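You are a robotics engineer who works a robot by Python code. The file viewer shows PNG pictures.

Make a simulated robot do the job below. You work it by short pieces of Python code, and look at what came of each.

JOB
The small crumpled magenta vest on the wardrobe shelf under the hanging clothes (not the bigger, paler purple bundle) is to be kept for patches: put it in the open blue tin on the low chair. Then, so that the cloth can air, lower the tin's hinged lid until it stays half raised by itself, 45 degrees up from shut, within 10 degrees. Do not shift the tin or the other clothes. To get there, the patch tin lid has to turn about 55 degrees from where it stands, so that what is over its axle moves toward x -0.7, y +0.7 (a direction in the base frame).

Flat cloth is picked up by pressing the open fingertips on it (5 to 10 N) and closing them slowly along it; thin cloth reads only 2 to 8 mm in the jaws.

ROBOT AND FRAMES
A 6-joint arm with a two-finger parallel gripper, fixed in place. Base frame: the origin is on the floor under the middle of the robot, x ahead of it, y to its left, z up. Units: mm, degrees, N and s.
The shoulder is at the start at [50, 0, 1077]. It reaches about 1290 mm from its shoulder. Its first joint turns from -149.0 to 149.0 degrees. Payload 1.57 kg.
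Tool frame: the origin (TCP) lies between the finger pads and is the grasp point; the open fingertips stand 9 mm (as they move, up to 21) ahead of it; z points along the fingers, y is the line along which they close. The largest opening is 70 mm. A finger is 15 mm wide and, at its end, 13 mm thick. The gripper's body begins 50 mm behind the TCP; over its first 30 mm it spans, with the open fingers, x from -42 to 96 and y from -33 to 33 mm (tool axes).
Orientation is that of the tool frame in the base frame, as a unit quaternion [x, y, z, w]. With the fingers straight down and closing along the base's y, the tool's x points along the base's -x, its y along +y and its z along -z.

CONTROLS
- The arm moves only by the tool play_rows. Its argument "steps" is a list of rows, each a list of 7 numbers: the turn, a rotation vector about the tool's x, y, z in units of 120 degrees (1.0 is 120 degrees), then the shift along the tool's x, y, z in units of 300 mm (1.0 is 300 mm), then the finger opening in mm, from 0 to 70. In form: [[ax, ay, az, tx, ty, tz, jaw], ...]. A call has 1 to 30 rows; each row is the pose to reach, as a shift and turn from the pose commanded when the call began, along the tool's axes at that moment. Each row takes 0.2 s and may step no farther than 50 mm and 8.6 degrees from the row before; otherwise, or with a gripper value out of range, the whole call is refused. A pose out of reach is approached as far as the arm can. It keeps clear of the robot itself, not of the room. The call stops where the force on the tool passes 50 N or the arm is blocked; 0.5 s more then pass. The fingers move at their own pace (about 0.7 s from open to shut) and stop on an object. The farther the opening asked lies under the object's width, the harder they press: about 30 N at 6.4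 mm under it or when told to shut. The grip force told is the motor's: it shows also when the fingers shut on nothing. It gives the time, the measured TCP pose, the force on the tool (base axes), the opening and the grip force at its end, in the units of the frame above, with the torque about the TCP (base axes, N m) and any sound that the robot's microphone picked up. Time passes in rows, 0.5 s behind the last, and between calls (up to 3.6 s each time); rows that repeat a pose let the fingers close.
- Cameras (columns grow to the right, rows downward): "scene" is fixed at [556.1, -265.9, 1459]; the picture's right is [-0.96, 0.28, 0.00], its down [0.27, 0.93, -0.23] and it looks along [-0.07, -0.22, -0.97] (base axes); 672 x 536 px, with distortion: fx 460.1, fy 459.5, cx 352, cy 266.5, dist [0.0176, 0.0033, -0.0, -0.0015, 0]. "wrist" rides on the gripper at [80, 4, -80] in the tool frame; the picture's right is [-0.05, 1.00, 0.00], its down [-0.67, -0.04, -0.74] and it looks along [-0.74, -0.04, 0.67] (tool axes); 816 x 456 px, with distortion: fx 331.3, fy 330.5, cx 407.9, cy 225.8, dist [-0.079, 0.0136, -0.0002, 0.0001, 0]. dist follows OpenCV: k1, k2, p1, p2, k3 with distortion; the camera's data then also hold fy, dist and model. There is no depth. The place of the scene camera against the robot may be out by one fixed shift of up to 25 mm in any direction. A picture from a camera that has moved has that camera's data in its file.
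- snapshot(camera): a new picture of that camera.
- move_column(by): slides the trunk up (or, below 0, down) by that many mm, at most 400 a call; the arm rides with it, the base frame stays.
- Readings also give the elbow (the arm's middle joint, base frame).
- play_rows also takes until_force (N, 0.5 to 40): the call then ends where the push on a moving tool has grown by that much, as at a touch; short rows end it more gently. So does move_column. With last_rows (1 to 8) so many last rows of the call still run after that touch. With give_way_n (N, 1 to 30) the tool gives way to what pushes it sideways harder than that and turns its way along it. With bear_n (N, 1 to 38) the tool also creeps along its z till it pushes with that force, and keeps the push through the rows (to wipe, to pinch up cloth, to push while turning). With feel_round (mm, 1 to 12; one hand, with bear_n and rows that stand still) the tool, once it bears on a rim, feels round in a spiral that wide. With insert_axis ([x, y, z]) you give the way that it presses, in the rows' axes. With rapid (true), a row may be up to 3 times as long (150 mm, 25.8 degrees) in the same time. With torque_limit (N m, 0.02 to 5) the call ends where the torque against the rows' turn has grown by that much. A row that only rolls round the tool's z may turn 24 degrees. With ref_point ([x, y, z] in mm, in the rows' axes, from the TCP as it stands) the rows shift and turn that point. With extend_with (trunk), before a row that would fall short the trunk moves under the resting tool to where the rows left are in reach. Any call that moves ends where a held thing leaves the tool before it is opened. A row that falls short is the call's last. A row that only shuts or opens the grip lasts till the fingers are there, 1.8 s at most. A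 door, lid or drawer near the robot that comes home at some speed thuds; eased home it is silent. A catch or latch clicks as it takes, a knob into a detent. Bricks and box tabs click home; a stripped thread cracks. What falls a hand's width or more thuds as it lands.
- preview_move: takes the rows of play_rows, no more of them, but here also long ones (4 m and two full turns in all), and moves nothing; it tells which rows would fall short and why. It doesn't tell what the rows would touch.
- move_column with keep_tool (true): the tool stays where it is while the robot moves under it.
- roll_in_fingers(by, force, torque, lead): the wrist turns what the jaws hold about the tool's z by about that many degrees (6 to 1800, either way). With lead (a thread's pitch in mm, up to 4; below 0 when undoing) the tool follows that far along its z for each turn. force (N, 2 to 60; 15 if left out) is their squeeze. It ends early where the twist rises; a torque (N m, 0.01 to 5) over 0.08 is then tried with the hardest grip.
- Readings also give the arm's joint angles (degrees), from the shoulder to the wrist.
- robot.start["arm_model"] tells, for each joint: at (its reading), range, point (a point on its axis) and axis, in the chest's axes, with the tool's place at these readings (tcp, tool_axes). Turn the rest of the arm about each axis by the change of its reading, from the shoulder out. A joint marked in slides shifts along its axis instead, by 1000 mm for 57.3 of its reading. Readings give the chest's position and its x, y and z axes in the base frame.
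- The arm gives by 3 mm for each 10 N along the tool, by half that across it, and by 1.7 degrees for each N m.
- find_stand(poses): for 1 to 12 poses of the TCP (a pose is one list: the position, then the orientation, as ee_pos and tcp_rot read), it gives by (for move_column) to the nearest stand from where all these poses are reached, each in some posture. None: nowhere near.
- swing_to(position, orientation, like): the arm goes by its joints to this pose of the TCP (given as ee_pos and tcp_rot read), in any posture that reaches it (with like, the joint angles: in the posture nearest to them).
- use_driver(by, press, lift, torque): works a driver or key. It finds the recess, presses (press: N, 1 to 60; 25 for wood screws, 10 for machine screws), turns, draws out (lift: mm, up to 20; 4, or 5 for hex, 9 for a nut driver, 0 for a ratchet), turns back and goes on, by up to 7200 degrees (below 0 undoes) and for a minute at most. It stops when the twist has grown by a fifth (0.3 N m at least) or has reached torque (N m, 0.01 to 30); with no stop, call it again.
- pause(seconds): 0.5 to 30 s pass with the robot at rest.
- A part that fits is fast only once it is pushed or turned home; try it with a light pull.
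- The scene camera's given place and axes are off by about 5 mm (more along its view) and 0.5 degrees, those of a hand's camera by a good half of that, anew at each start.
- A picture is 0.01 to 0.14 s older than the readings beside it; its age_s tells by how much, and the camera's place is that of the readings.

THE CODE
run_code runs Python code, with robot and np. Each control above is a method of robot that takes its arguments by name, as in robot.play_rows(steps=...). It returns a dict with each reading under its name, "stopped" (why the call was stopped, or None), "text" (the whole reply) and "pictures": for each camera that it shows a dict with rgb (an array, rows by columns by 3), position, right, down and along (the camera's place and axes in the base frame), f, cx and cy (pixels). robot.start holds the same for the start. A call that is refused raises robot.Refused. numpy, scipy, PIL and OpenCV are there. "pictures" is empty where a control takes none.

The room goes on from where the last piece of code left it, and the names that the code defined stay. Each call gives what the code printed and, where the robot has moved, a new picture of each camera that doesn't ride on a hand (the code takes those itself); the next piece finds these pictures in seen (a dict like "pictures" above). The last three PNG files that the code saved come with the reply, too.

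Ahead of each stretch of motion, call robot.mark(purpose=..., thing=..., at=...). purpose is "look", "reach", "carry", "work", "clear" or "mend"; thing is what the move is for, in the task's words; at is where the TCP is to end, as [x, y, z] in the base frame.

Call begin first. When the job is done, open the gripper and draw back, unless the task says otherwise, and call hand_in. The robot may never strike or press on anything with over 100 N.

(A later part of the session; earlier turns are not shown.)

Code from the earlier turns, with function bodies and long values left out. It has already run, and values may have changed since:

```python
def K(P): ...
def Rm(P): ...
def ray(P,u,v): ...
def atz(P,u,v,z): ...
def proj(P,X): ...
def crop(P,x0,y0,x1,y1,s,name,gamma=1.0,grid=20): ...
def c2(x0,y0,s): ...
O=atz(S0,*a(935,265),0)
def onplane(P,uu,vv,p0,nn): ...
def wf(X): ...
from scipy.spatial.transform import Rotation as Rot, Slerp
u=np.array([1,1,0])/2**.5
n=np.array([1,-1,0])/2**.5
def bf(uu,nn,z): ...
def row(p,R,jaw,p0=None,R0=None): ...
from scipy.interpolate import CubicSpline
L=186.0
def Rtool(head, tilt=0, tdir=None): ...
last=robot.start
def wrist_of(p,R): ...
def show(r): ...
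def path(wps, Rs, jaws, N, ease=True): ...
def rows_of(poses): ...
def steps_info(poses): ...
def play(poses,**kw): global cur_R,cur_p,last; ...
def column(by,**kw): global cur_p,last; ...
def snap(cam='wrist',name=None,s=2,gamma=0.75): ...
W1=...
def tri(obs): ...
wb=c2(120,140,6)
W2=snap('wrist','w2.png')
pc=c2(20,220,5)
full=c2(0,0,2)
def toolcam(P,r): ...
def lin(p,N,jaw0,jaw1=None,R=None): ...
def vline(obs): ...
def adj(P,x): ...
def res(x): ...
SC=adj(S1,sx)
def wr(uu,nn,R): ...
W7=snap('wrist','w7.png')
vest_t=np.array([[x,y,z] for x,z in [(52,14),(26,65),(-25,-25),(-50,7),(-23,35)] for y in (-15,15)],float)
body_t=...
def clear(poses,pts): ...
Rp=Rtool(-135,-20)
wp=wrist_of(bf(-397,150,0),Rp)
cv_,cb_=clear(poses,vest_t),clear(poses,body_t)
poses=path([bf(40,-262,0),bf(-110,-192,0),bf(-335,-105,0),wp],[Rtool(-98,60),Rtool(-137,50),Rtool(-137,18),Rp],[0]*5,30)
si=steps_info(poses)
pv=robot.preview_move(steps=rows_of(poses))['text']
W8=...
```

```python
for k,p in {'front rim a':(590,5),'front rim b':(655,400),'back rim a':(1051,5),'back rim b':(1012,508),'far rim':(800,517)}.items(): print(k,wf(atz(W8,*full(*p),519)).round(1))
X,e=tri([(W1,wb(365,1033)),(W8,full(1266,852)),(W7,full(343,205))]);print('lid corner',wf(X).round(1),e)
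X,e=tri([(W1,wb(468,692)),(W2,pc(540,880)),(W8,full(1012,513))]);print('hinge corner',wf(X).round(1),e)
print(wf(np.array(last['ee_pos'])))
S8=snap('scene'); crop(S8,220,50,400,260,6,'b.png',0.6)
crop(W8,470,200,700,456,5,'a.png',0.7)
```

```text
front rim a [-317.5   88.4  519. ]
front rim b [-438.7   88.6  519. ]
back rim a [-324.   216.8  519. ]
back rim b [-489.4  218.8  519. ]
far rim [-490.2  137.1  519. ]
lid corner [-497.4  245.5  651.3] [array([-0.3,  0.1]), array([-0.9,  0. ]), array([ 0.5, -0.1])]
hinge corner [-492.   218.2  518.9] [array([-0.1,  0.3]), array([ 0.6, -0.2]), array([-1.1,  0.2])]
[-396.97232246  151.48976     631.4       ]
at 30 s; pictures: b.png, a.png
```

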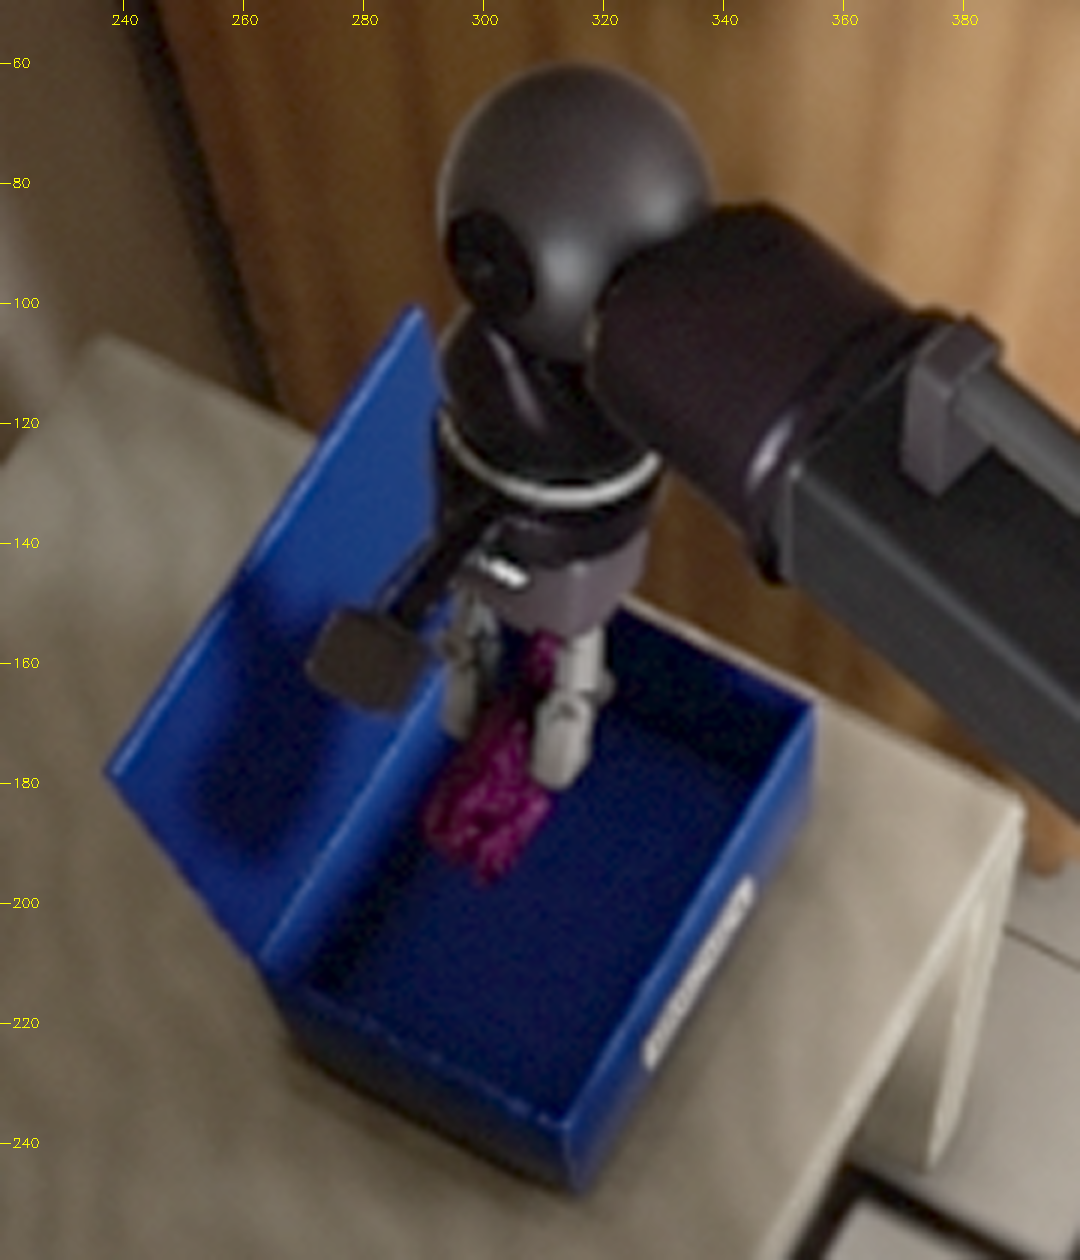

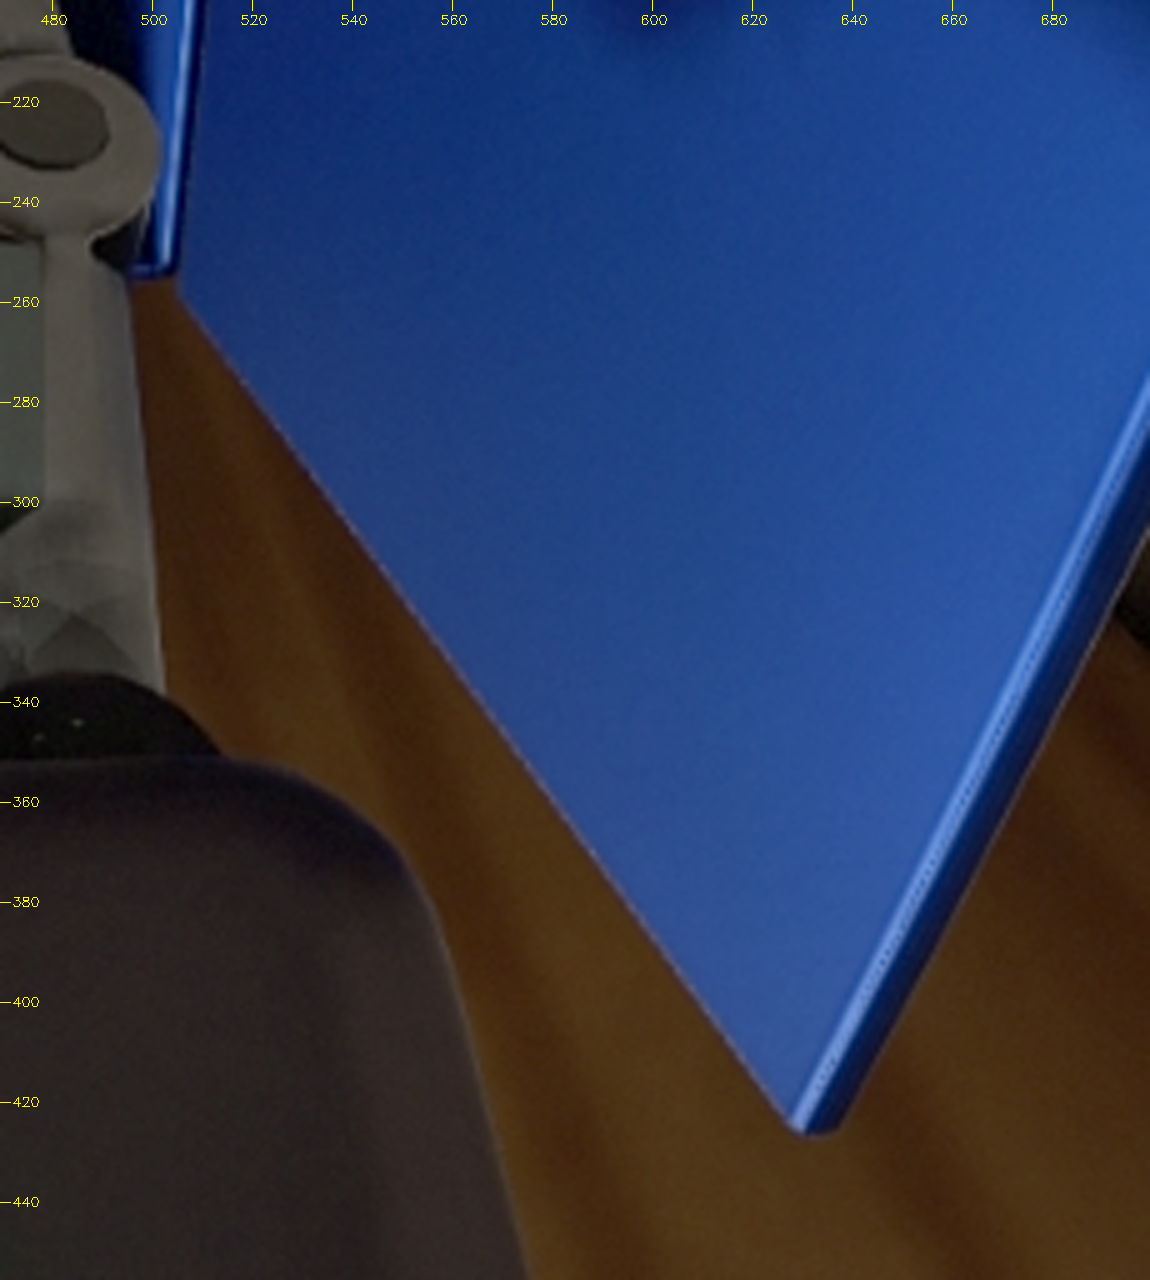

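```python
robot.mark(purpose='carry',thing='small crumpled magenta vest',at=[float(x) for x in bf(-397,150,485)])
r=column(-128)
if r['stopped'] is None:
    r=column(-28,until_force=2.5)
print(wf(np.array(r['ee_pos'])))
W9=snap('wrist','w9.png')
```

```text
stopped None; clock 31.5; ee_pos [522.0, -675.7, 505.1]; tcp_rot [0.909, 0.377, 0.166, -0.066]; force [0.0, 0.4, 8.7]; torque [0.06, -0.14, -0.04]; width 22.3; finger_force 27.6; joint angles [59.5, 0.0, 10.1, 10.3, 20.0, -94.8, 76.3]; chest position [-0.3, 0.4, 679.2]; 
[]
stopped the force on the tool changed by as much as was asked; the commanded pose is now the measured one; clock 32.4; ee_pos [521.6, -676.0, 504.9]; tcp_rot [0.909, 0.377, 0.166, -0.066]; force [-1.4, -1.0, 4.7]; torque [-0.01, 0.0, 0.01]; width 22.3; finger_force 27.2; joint angles [59.5, 0.0, 10.1, 10.3, 19.9, -94.8, 76.3]; chest position [-0.2, 0.3, 679.4]; 
['stopped: the force on the tool changed by as much as was asked; the commanded pose is now the measured one']
[-396.40663703  151.34833865  504.9       ]
at 32 s; pictures: scene, w9.png
```

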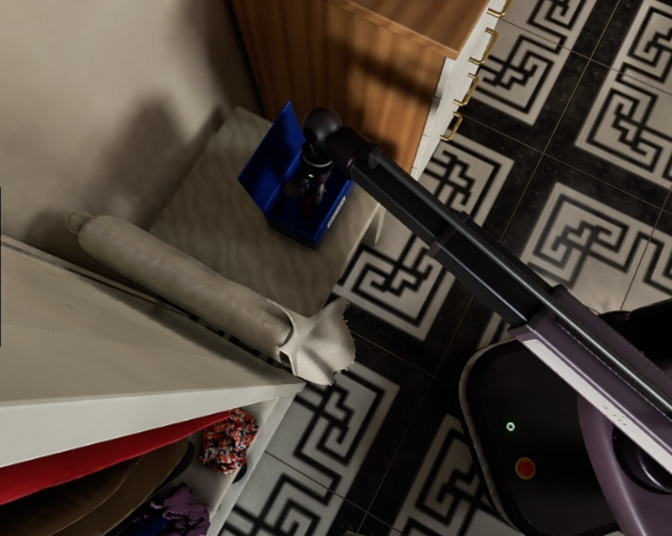

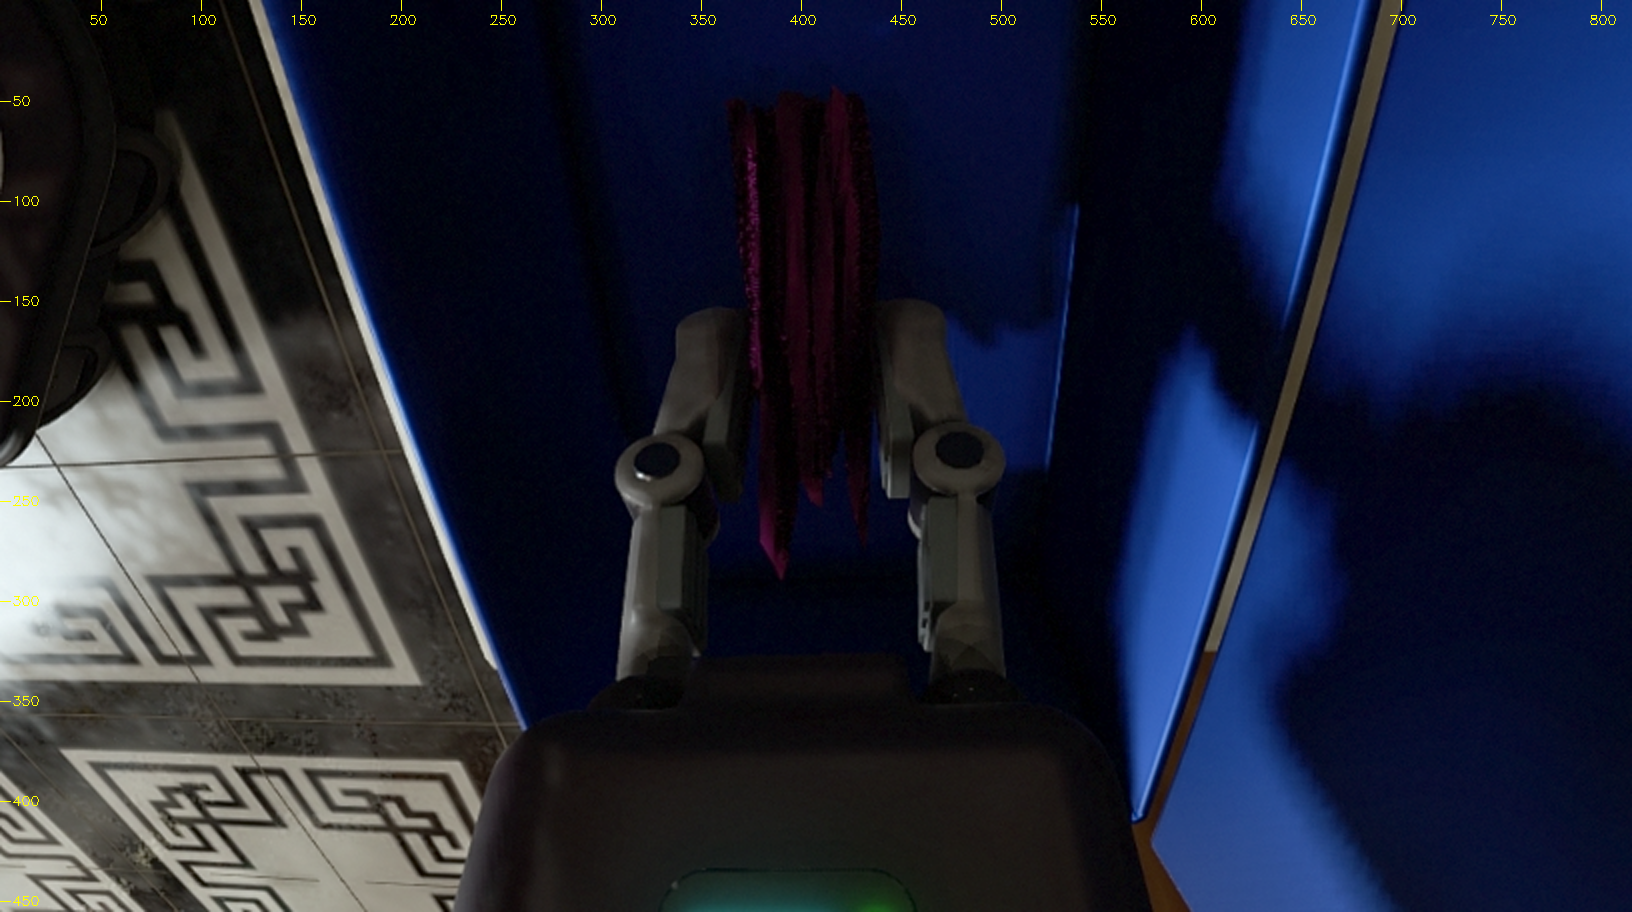

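```python
print('floor back edge',[wf(onplane(W9,*full(*p),O+215*n,n)).round(1) for p in [(1075,210),(1047,468)]])
print('floor back edge W8',[wf(onplane(W8,*full(*p),O+215*n,n)).round(1) for p in [(978,100),(968,335)]])
F=np.array([0,0.4,8.7]);Tq=np.array([0.06,-0.14,-0.04]);print('lever',np.cross(F,Tq)/(F@F)*1000)
for k,p in {'front rim a':(255,5),'front rim b':(527,728),'back rim a':(1380,5),'back rim b':(1143,820)}.items(): print(k,wf(atz(W9,*full(*p),519)).round(1))
a8=c2(470,200,5)
X,e=tri([(W8,a8(178,275)),(W9,full(1143,822)),(W1,wb(468,692)),(W2,pc(540,875))]);print('rim corner',wf(X).round(1),e)
X,e=tri([(W8,a8(178,292)),(W9,full(1152,845)),(W2,pc(538,888)),(W7,full(281,40))]);print('lid lower corner',wf(X).round(1),e)
X,e=tri([(W1,wb(365,1033)),(W8,a8(800,1132)),(W7,full(343,205))]);print('lid upper corner',wf(X).round(1),e)
crop(W9,250,0,600,330,4,'a.png',0.4)
```

```text
floor back edge [array([-373.7,  215. ,  434.8]), array([-446.9,  215. ,  436.6])]
floor back edge W8 [array([-347.6,  215. ,  432.8]), array([-447.1,  215. ,  435.5])]
lever [15.84706658  6.88200396 -0.31641397]
front rim a [-331.9   85.3  519. ]
front rim b [-456.8   88.1  519. ]
back rim a [-338.8  219.7  519. ]
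back rim b [-492.6  219.1  519. ]
rim corner [-492.2  218.3  518.3] [array([-0.8,  1.5]), array([-2.1, -2.9]), array([-0.1,  0.1]), array([0.7, 0.4])]
lid lower corner [-491.1  217.7  524.1] [array([0.4, 1.1]), array([-2.3, -3.7]), array([-0.4,  1.2]), array([-0.1, -0.6])]
lid upper corner [-496.7  244.5  651.6] [array([-0.4, -0.1]), array([ 0.7, -0.6]), array([ 0.3, -0. ])]
at 32 s; pictures: a.png
```

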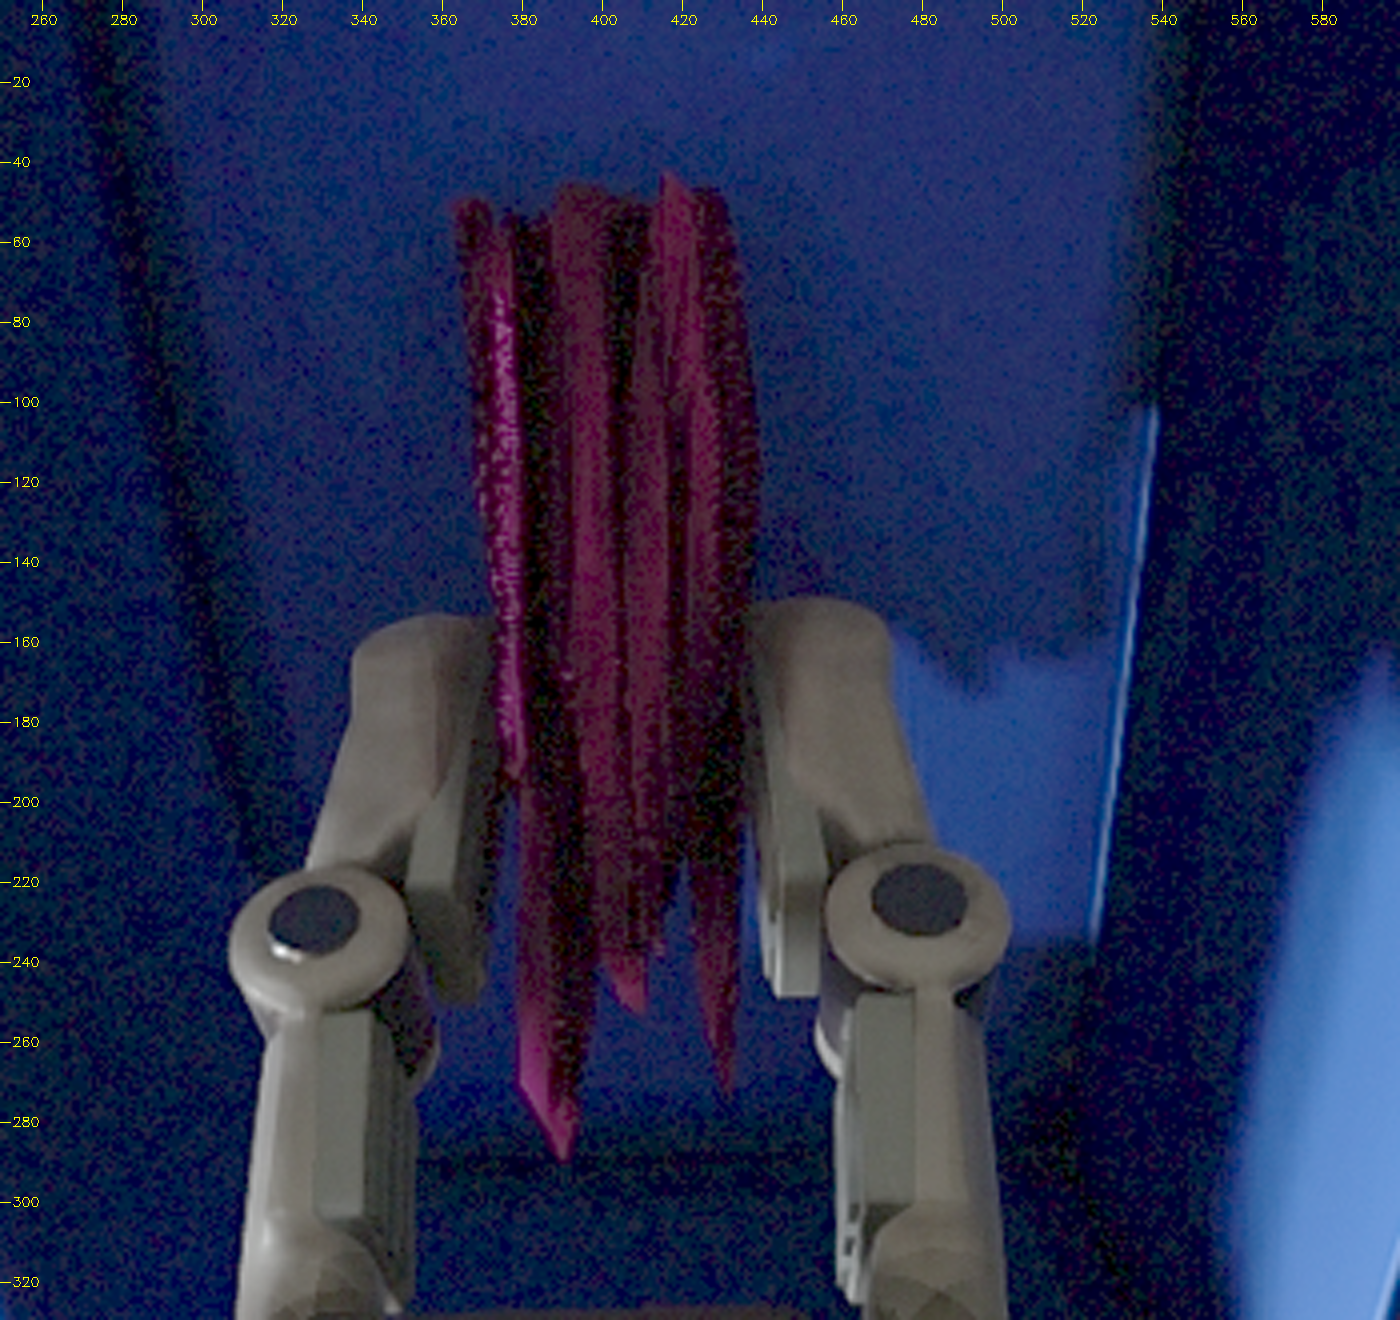

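```python
cur_p=np.array(last['ee_pos']); cur_R=Rot.from_quat(last['tcp_rot'])
robot.mark(purpose='clear',thing='small crumpled magenta vest',at=[float(x) for x in cur_p+[0,0,124]])
r=play([(cur_p,cur_R,40.),(cur_p,cur_R,60.)])
W10=snap('wrist','w10.png',gamma=0.5)
```

```text
stopped None; clock 34.1; ee_pos [520.2, -676.0, 504.7]; tcp_rot [0.909, 0.377, 0.167, -0.066]; force [-0.8, 0.6, -1.1]; torque [-0.02, 0.02, -0.01]; width 60.4; finger_force 0.1; joint angles [59.6, 0.0, 10.1, 10.3, 20.1, -94.8, 76.2]; chest position [0.0, 0.1, 679.6]; 
['mean force: [-0.24, 0.48, 0.16]', "joints allow a turn about the tool's z of: [90.0, -240.0]"]
at 34 s; pictures: scene, w10.png
```

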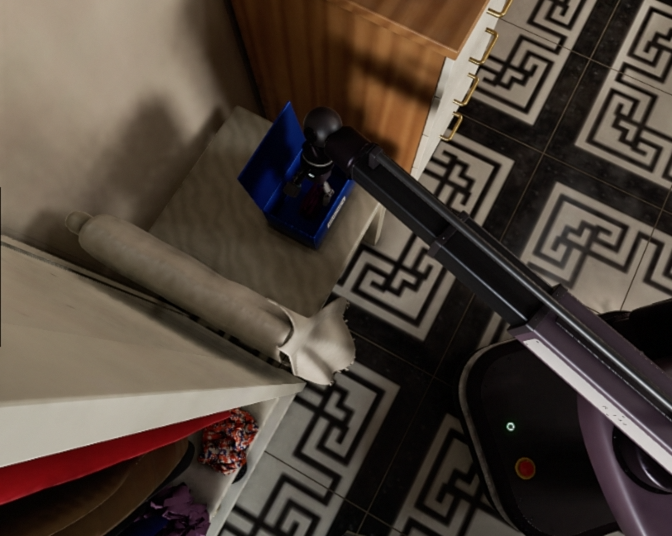

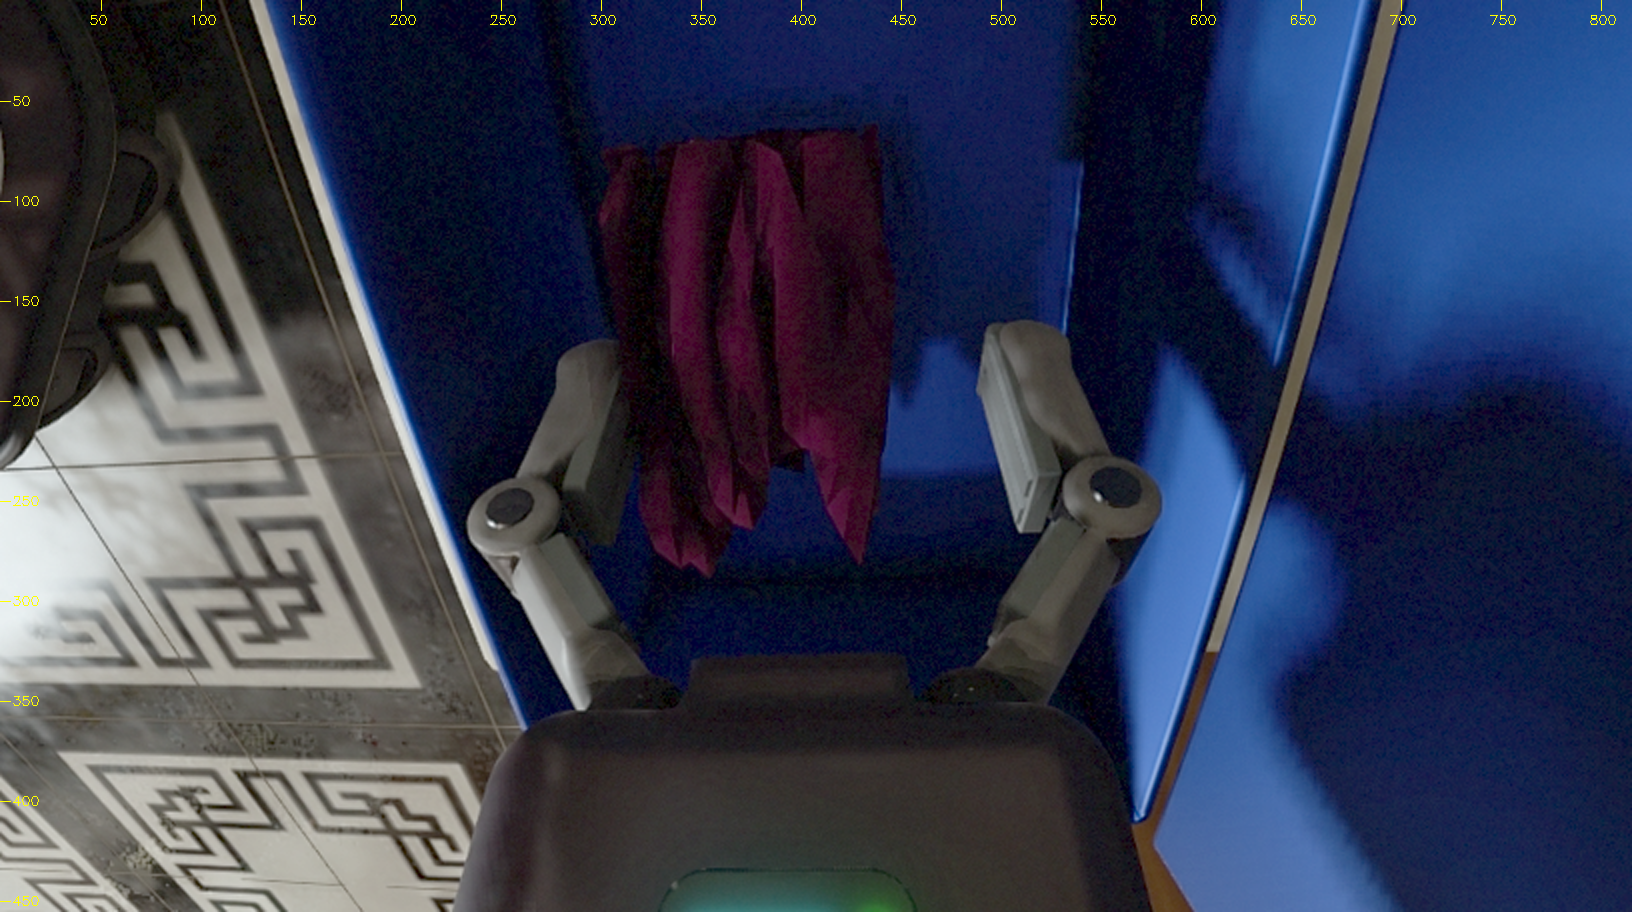

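```python
r=column(803-wrist_of(cur_p,cur_R)[2])
print(wf(cur_p),wf(wrist_of(cur_p,cur_R)))
W11=snap('wrist','w11.png',gamma=0.6)
S11=snap('scene'); crop(S11,220,50,400,260,5,'b.png',0.6)
```

```text
stopped None; clock 36.1; ee_pos [521.6, -676.7, 628.5]; tcp_rot [0.909, 0.377, 0.167, -0.066]; force [0.1, 1.1, 0.2]; torque [0.0, 0.01, -0.02]; width 60.2; finger_force 0.0; joint angles [59.6, 0.0, 10.2, 10.3, 20.1, -94.8, 76.2]; chest position [-0.9, -0.7, 803.8]; 
[]
[-396.40663703  151.34833865  628.86744268] [-461.7751013   150.44481135  803.        ]
at 36 s; pictures: scene, w11.png, b.png
```

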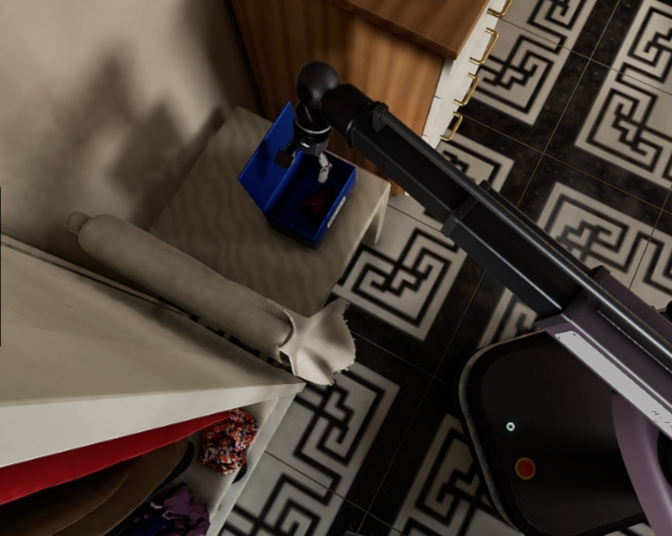

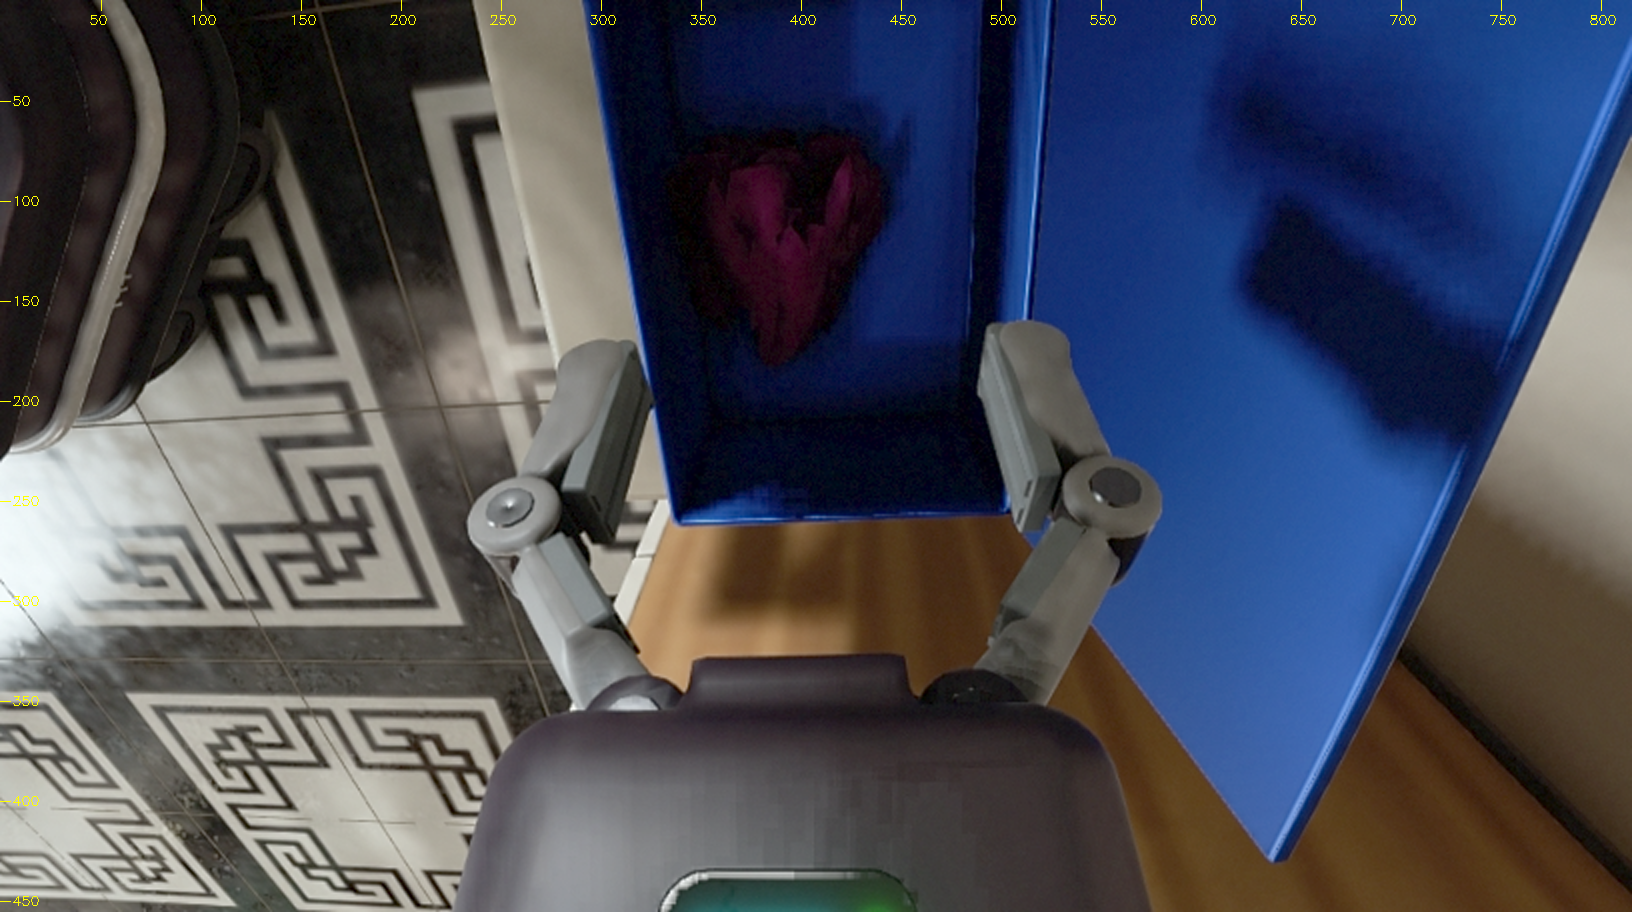

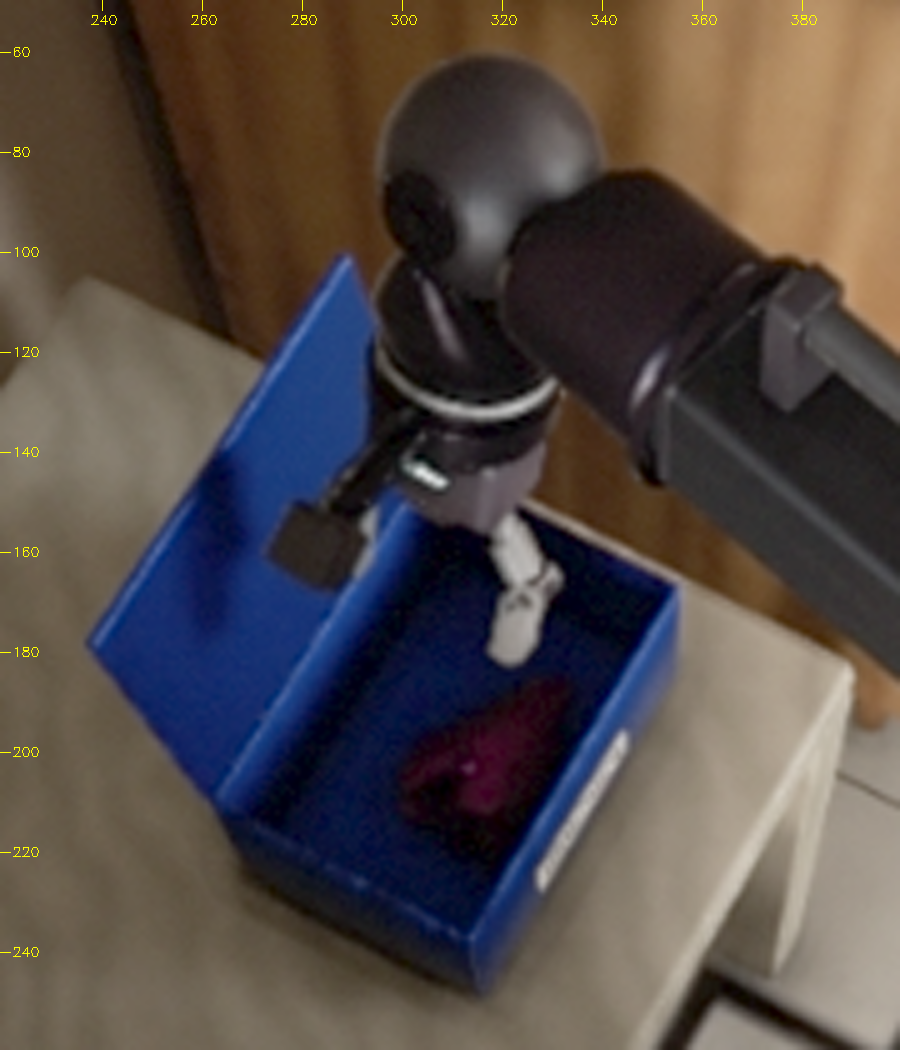

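```python
WZ=wrist_of(cur_p,cur_R)[2]; UC=-390.
def lidpose(nn,tilt,jaw,uc=UC):
    R=Rtool(-135,-tilt); w=bf(uc-203*np.sin(np.radians(tilt)),nn,WZ)
    return (w+L*R.apply([0,0,1.]),R,float(jaw))
H=np.array([219.5,521.])
def lid_dist(X,th):
    w=wf(X); t=np.radians(th); d=np.array([w[1],w[2]])-H
    r_=d@[-np.cos(t),np.sin(t)]; s_=d@[np.sin(t),np.cos(t)]
    return np.linalg.norm([max(0,-497-w[0],w[0]+298),max(0,r_-134,-r_),max(0,s_-3.5,-1-s_)])
def grip_pts(jaw):
    h=jaw/2+1.75; zt=21-12*(jaw/70)**2
    P=[[x,s*y,z] for x in(-7.5,7.5) for s in(-1,1) for y,z in [(h,zt),(h+9,zt-1),(h+13,zt-6),(h+14,zt-18),(h+15,zt-28)]]
    P+=[[x,s*(h+18),zt-37] for x in(-10,10) for s in(-1,1)]
    P+=[[x,y,z] for x in np.linspace(-42,96,8) for y in np.linspace(-33,33,7) for z in(-50,-80)]
    return np.array(P)
def mind(pose,th): p,R,j=pose; return min(lid_dist(X,th) for X in p+R.apply(grip_pts(j)))
kp=np.array([[151,20.5,60,-391],[175,37,30,-390],[210,51,0,-390],[247,55,0,-390],[272,51,0,-390],[279,43,0,-390],[274,36.5,0,-390]],float)
d=np.hypot(np.diff(kp[:,0]),3*np.diff(kp[:,1])); s=np.r_[0,np.cumsum(d)]/d.sum(); cs=CubicSpline(s,kp,bc_type='natural')
t=np.arange(1,13)/12; t=0.6*t+0.4*(0.5-0.5*np.cos(np.pi*t))
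poses=[lidpose(k[0],k[1],np.clip(k[2],0,70) if ti<s[2] else 0,k[3]) for k,ti in zip(cs(t),t)]
print(steps_info(poses))
for ps in poses: print(wf(ps[0]).round(),round(ps[2]),round(mind(ps,101),1),round(mind((ps[0],ps[1],45),101),1),wf(wrist_of(ps[0],ps[1])).round())
print(robot.preview_move(steps=rows_of(poses))['text'])
print('dresser top', [wf(onplane(W7,*full(*p),O-660*u,u)).round() for p in [(0,392),(455,303)]], tri([(SC,(455,56)),(W1,full(-0,650))])[0].round())
```

```text
(np.float64(22.396987036128387), np.float64(5.880714461087196))
[-398.  156.  634.] 54 39.9 43.8 [-474.  156.  803.]
[-399.  163.  640.] 46 38.4 38.7 [-489.  163.  803.]
[-400.  171.  650.] 35 36.5 32.2 [-505.  171.  803.]
[-401.  181.  661.] 22 35.2 24.6 [-521.  181.  803.]
[-402.  194.  674.] 9 30.9 15.7 [-536.  194.  803.]
[-403.  211.  686.] 0 26.1 18.5 [-548.  211.  803.]
[-404.  232.  695.] 0 24.6 28.7 [-555.  232.  803.]
[-404.  254.  695.] 0 25.0 31.0 [-556.  254.  803.]
[-403.  271.  687.] 0 20.4 18.3 [-548.  271.  803.]
[-402.  279.  673.] 0 16.3 4.7 [-535.  279.  803.]
[-401.  278.  662.] 0 13.8 0.0 [-522.  278.  803.]
[-400.  274.  653.] 0 9.2 0.3 [-511.  274.  803.]
every row is in reach
dresser top [array([-660.,   39.,  770.]), array([-660.,  508.,  773.])] [ 258. -739.  773.]
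at 36 s; pictures: scene
```

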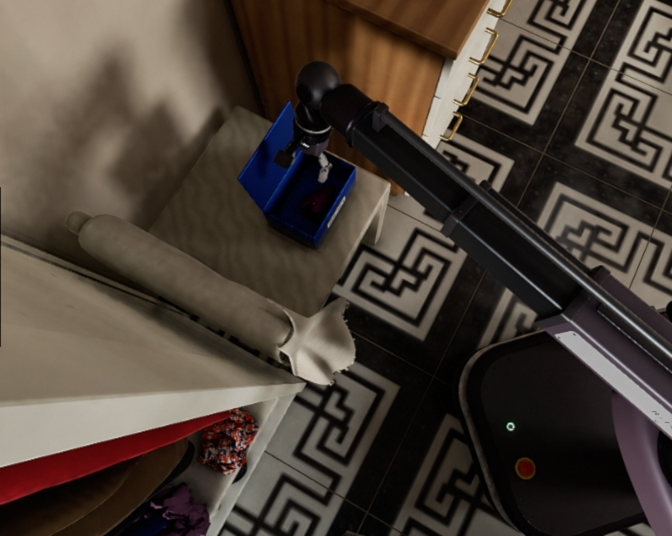

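```python
kp=np.array([[151,20.5,60,-391],[175,36,25,-389],[210,49.5,0,-386],[247,53,0,-385],[272,49.5,0,-386],[279,42.5,0,-388],[274,36.5,0,-390]],float)
d=np.hypot(np.diff(kp[:,0]),3*np.diff(kp[:,1])); s=np.r_[0,np.cumsum(d)]/d.sum(); cs=CubicSpline(s,kp,bc_type='natural')
poses=[lidpose(k[0],k[1],np.clip(k[2],0,70) if ti<s[2] else 0,k[3]) for k,ti in zip(cs(t),t)]
print([round(mind(ps,101)) for ps in poses])
robot.mark(purpose='reach',thing="tin's hinged lid",at=[float(x) for x in poses[-1][0]])
r=play(poses)
print(wf(np.array(r['ee_pos'])))
W12=snap('wrist','w12.png',gamma=0.6)
```

```text
[41, 40, 39, 35, 30, 24, 19, 20, 17, 16, 14, 9]
stopped None; clock 38.9; ee_pos [603.2, -765.4, 654.1]; tcp_rot [0.878, 0.364, 0.288, -0.12]; force [0.1, 0.4, 0.4]; torque [0.01, -0.02, -0.02]; width 0.1; finger_force 24.6; joint angles [60.6, 0.0, 13.9, 14.1, 35.4, -99.2, 77.5]; chest position [0.6, 0.0, 803.1]; 
["joints allow a turn about the tool's z of: [90.0, -250.0]"]
[-401.92206992  272.26359823  654.1       ]
at 39 s; pictures: scene, w12.png
```

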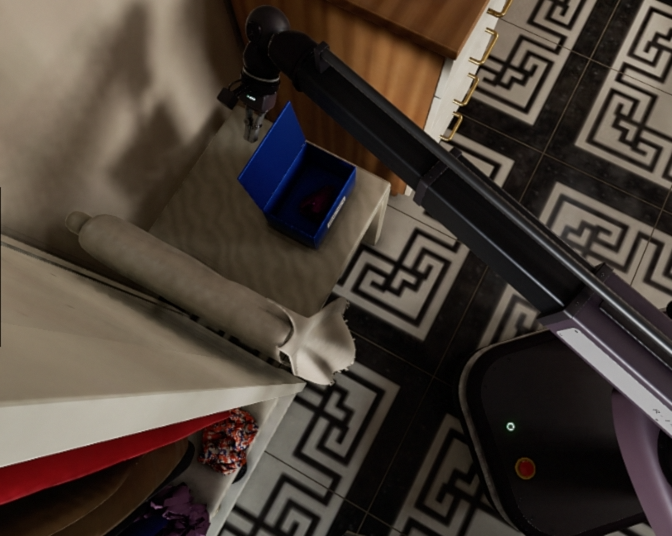

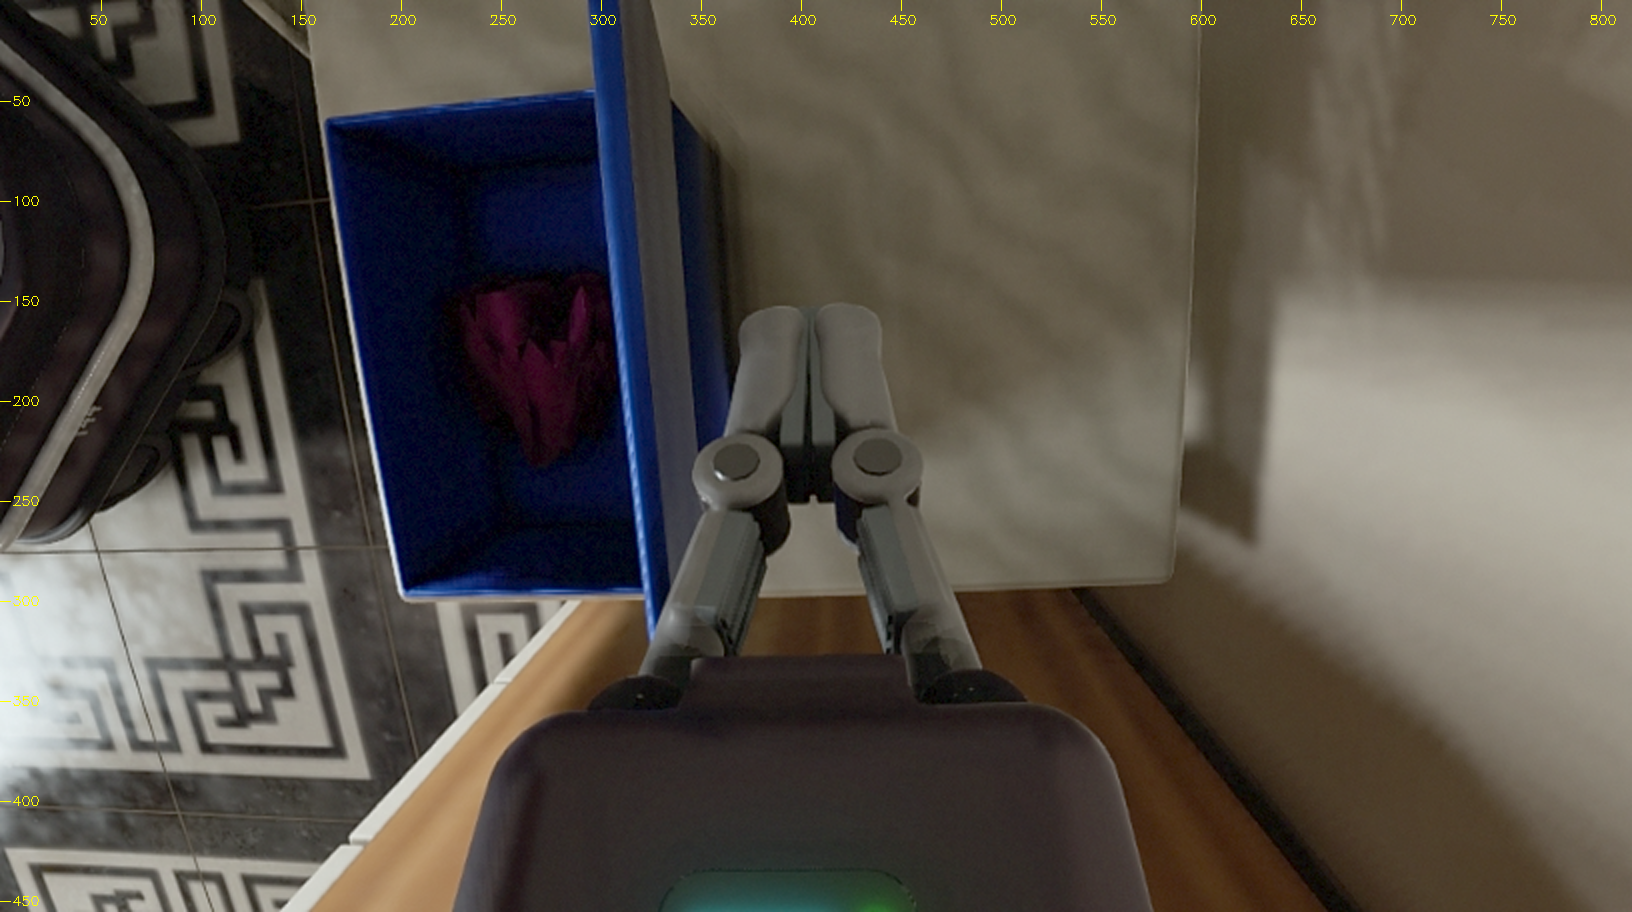

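```python
from scipy.optimize import brentq
G0=np.array([[x,-y,z] for x in(-6,6) for y,z in [(2,21),(8,20.5),(12,18.5),(14,14),(14.5,5),(16,-7)]]+[[x,-20,-15] for x in(-10,10)],float)
def arcpose(th,r_=118.,off=0.):
    t_=np.radians(th); zc=H[1]+r_*np.sin(t_)+3.5*np.cos(t_)
    tilt=brentq(lambda a:204*np.cos(np.radians(a))+4*np.sin(np.radians(a))-(WZ-zc),2,60)
    p,R,_=lidpose(200,tilt,0)
    Wp=np.array([wf(X) for X in p+R.apply(G0)]); d=Wp[:,1:]-H
    rr=d@[-np.cos(t_),np.sin(t_)]; ss=d@[np.sin(t_),np.cos(t_)]
    nn=200+(3.5+off-ss[:8].min())/np.sin(t_)
    return lidpose(nn,tilt,0),nn,tilt
for th in (101,90,75,60,50,45): print(th,np.round(arcpose(th)[1:],1),wf(arcpose(th)[0][0]).round())
poses=[arcpose(th)[0] for th in (103,101,99,96.5,94,91.5,89,86.5,84,81.5,79,77,75)]
print(steps_info(poses),robot.preview_move(steps=rows_of(poses))['text'])
robot.mark(purpose='work',thing="tin's hinged lid",at=[float(x) for x in arcpose(45)[0][0]])
r=play(poses,until_force=6)
print(wf(np.array(r['ee_pos'])))
W13=snap('wrist','w13.png',gamma=0.6)
S13=snap('scene'); crop(S13,220,50,400,260,5,'b.png',0.6)
```

```text
101 [265.1  36.3] [-400.  265.  653.]
90 [239.   37.6] [-400.  239.  656.]
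75 [205.8  36.1] [-400.  206.  653.]
60 [176.4  30.4] [-399.  176.  642.]
50 [159.4  23. ] [-397.  159.  632.]
45 [151.6  17.2] [-395.  152.  625.]
(np.float64(5.985593673604686), np.float64(0.7073109032270175)) every row is in reach
stopped None; clock 42.1; ee_pos [556.9, -716.5, 651.9]; tcp_rot [0.878, 0.362, 0.29, -0.12]; force [-0.1, -0.6, 0.2]; torque [-0.01, 0.03, 0.02]; width 0.1; finger_force 24.7; joint angles [61.6, 0.0, 12.0, 12.2, 35.4, -99.8, 76.7]; chest position [-0.6, -0.6, 801.7]; 
["joints allow a turn about the tool's z of: [90.0, -240.0]"]
[-400.08359229  204.94703266  651.9       ]
at 42 s; pictures: scene, w13.png, b.png
```

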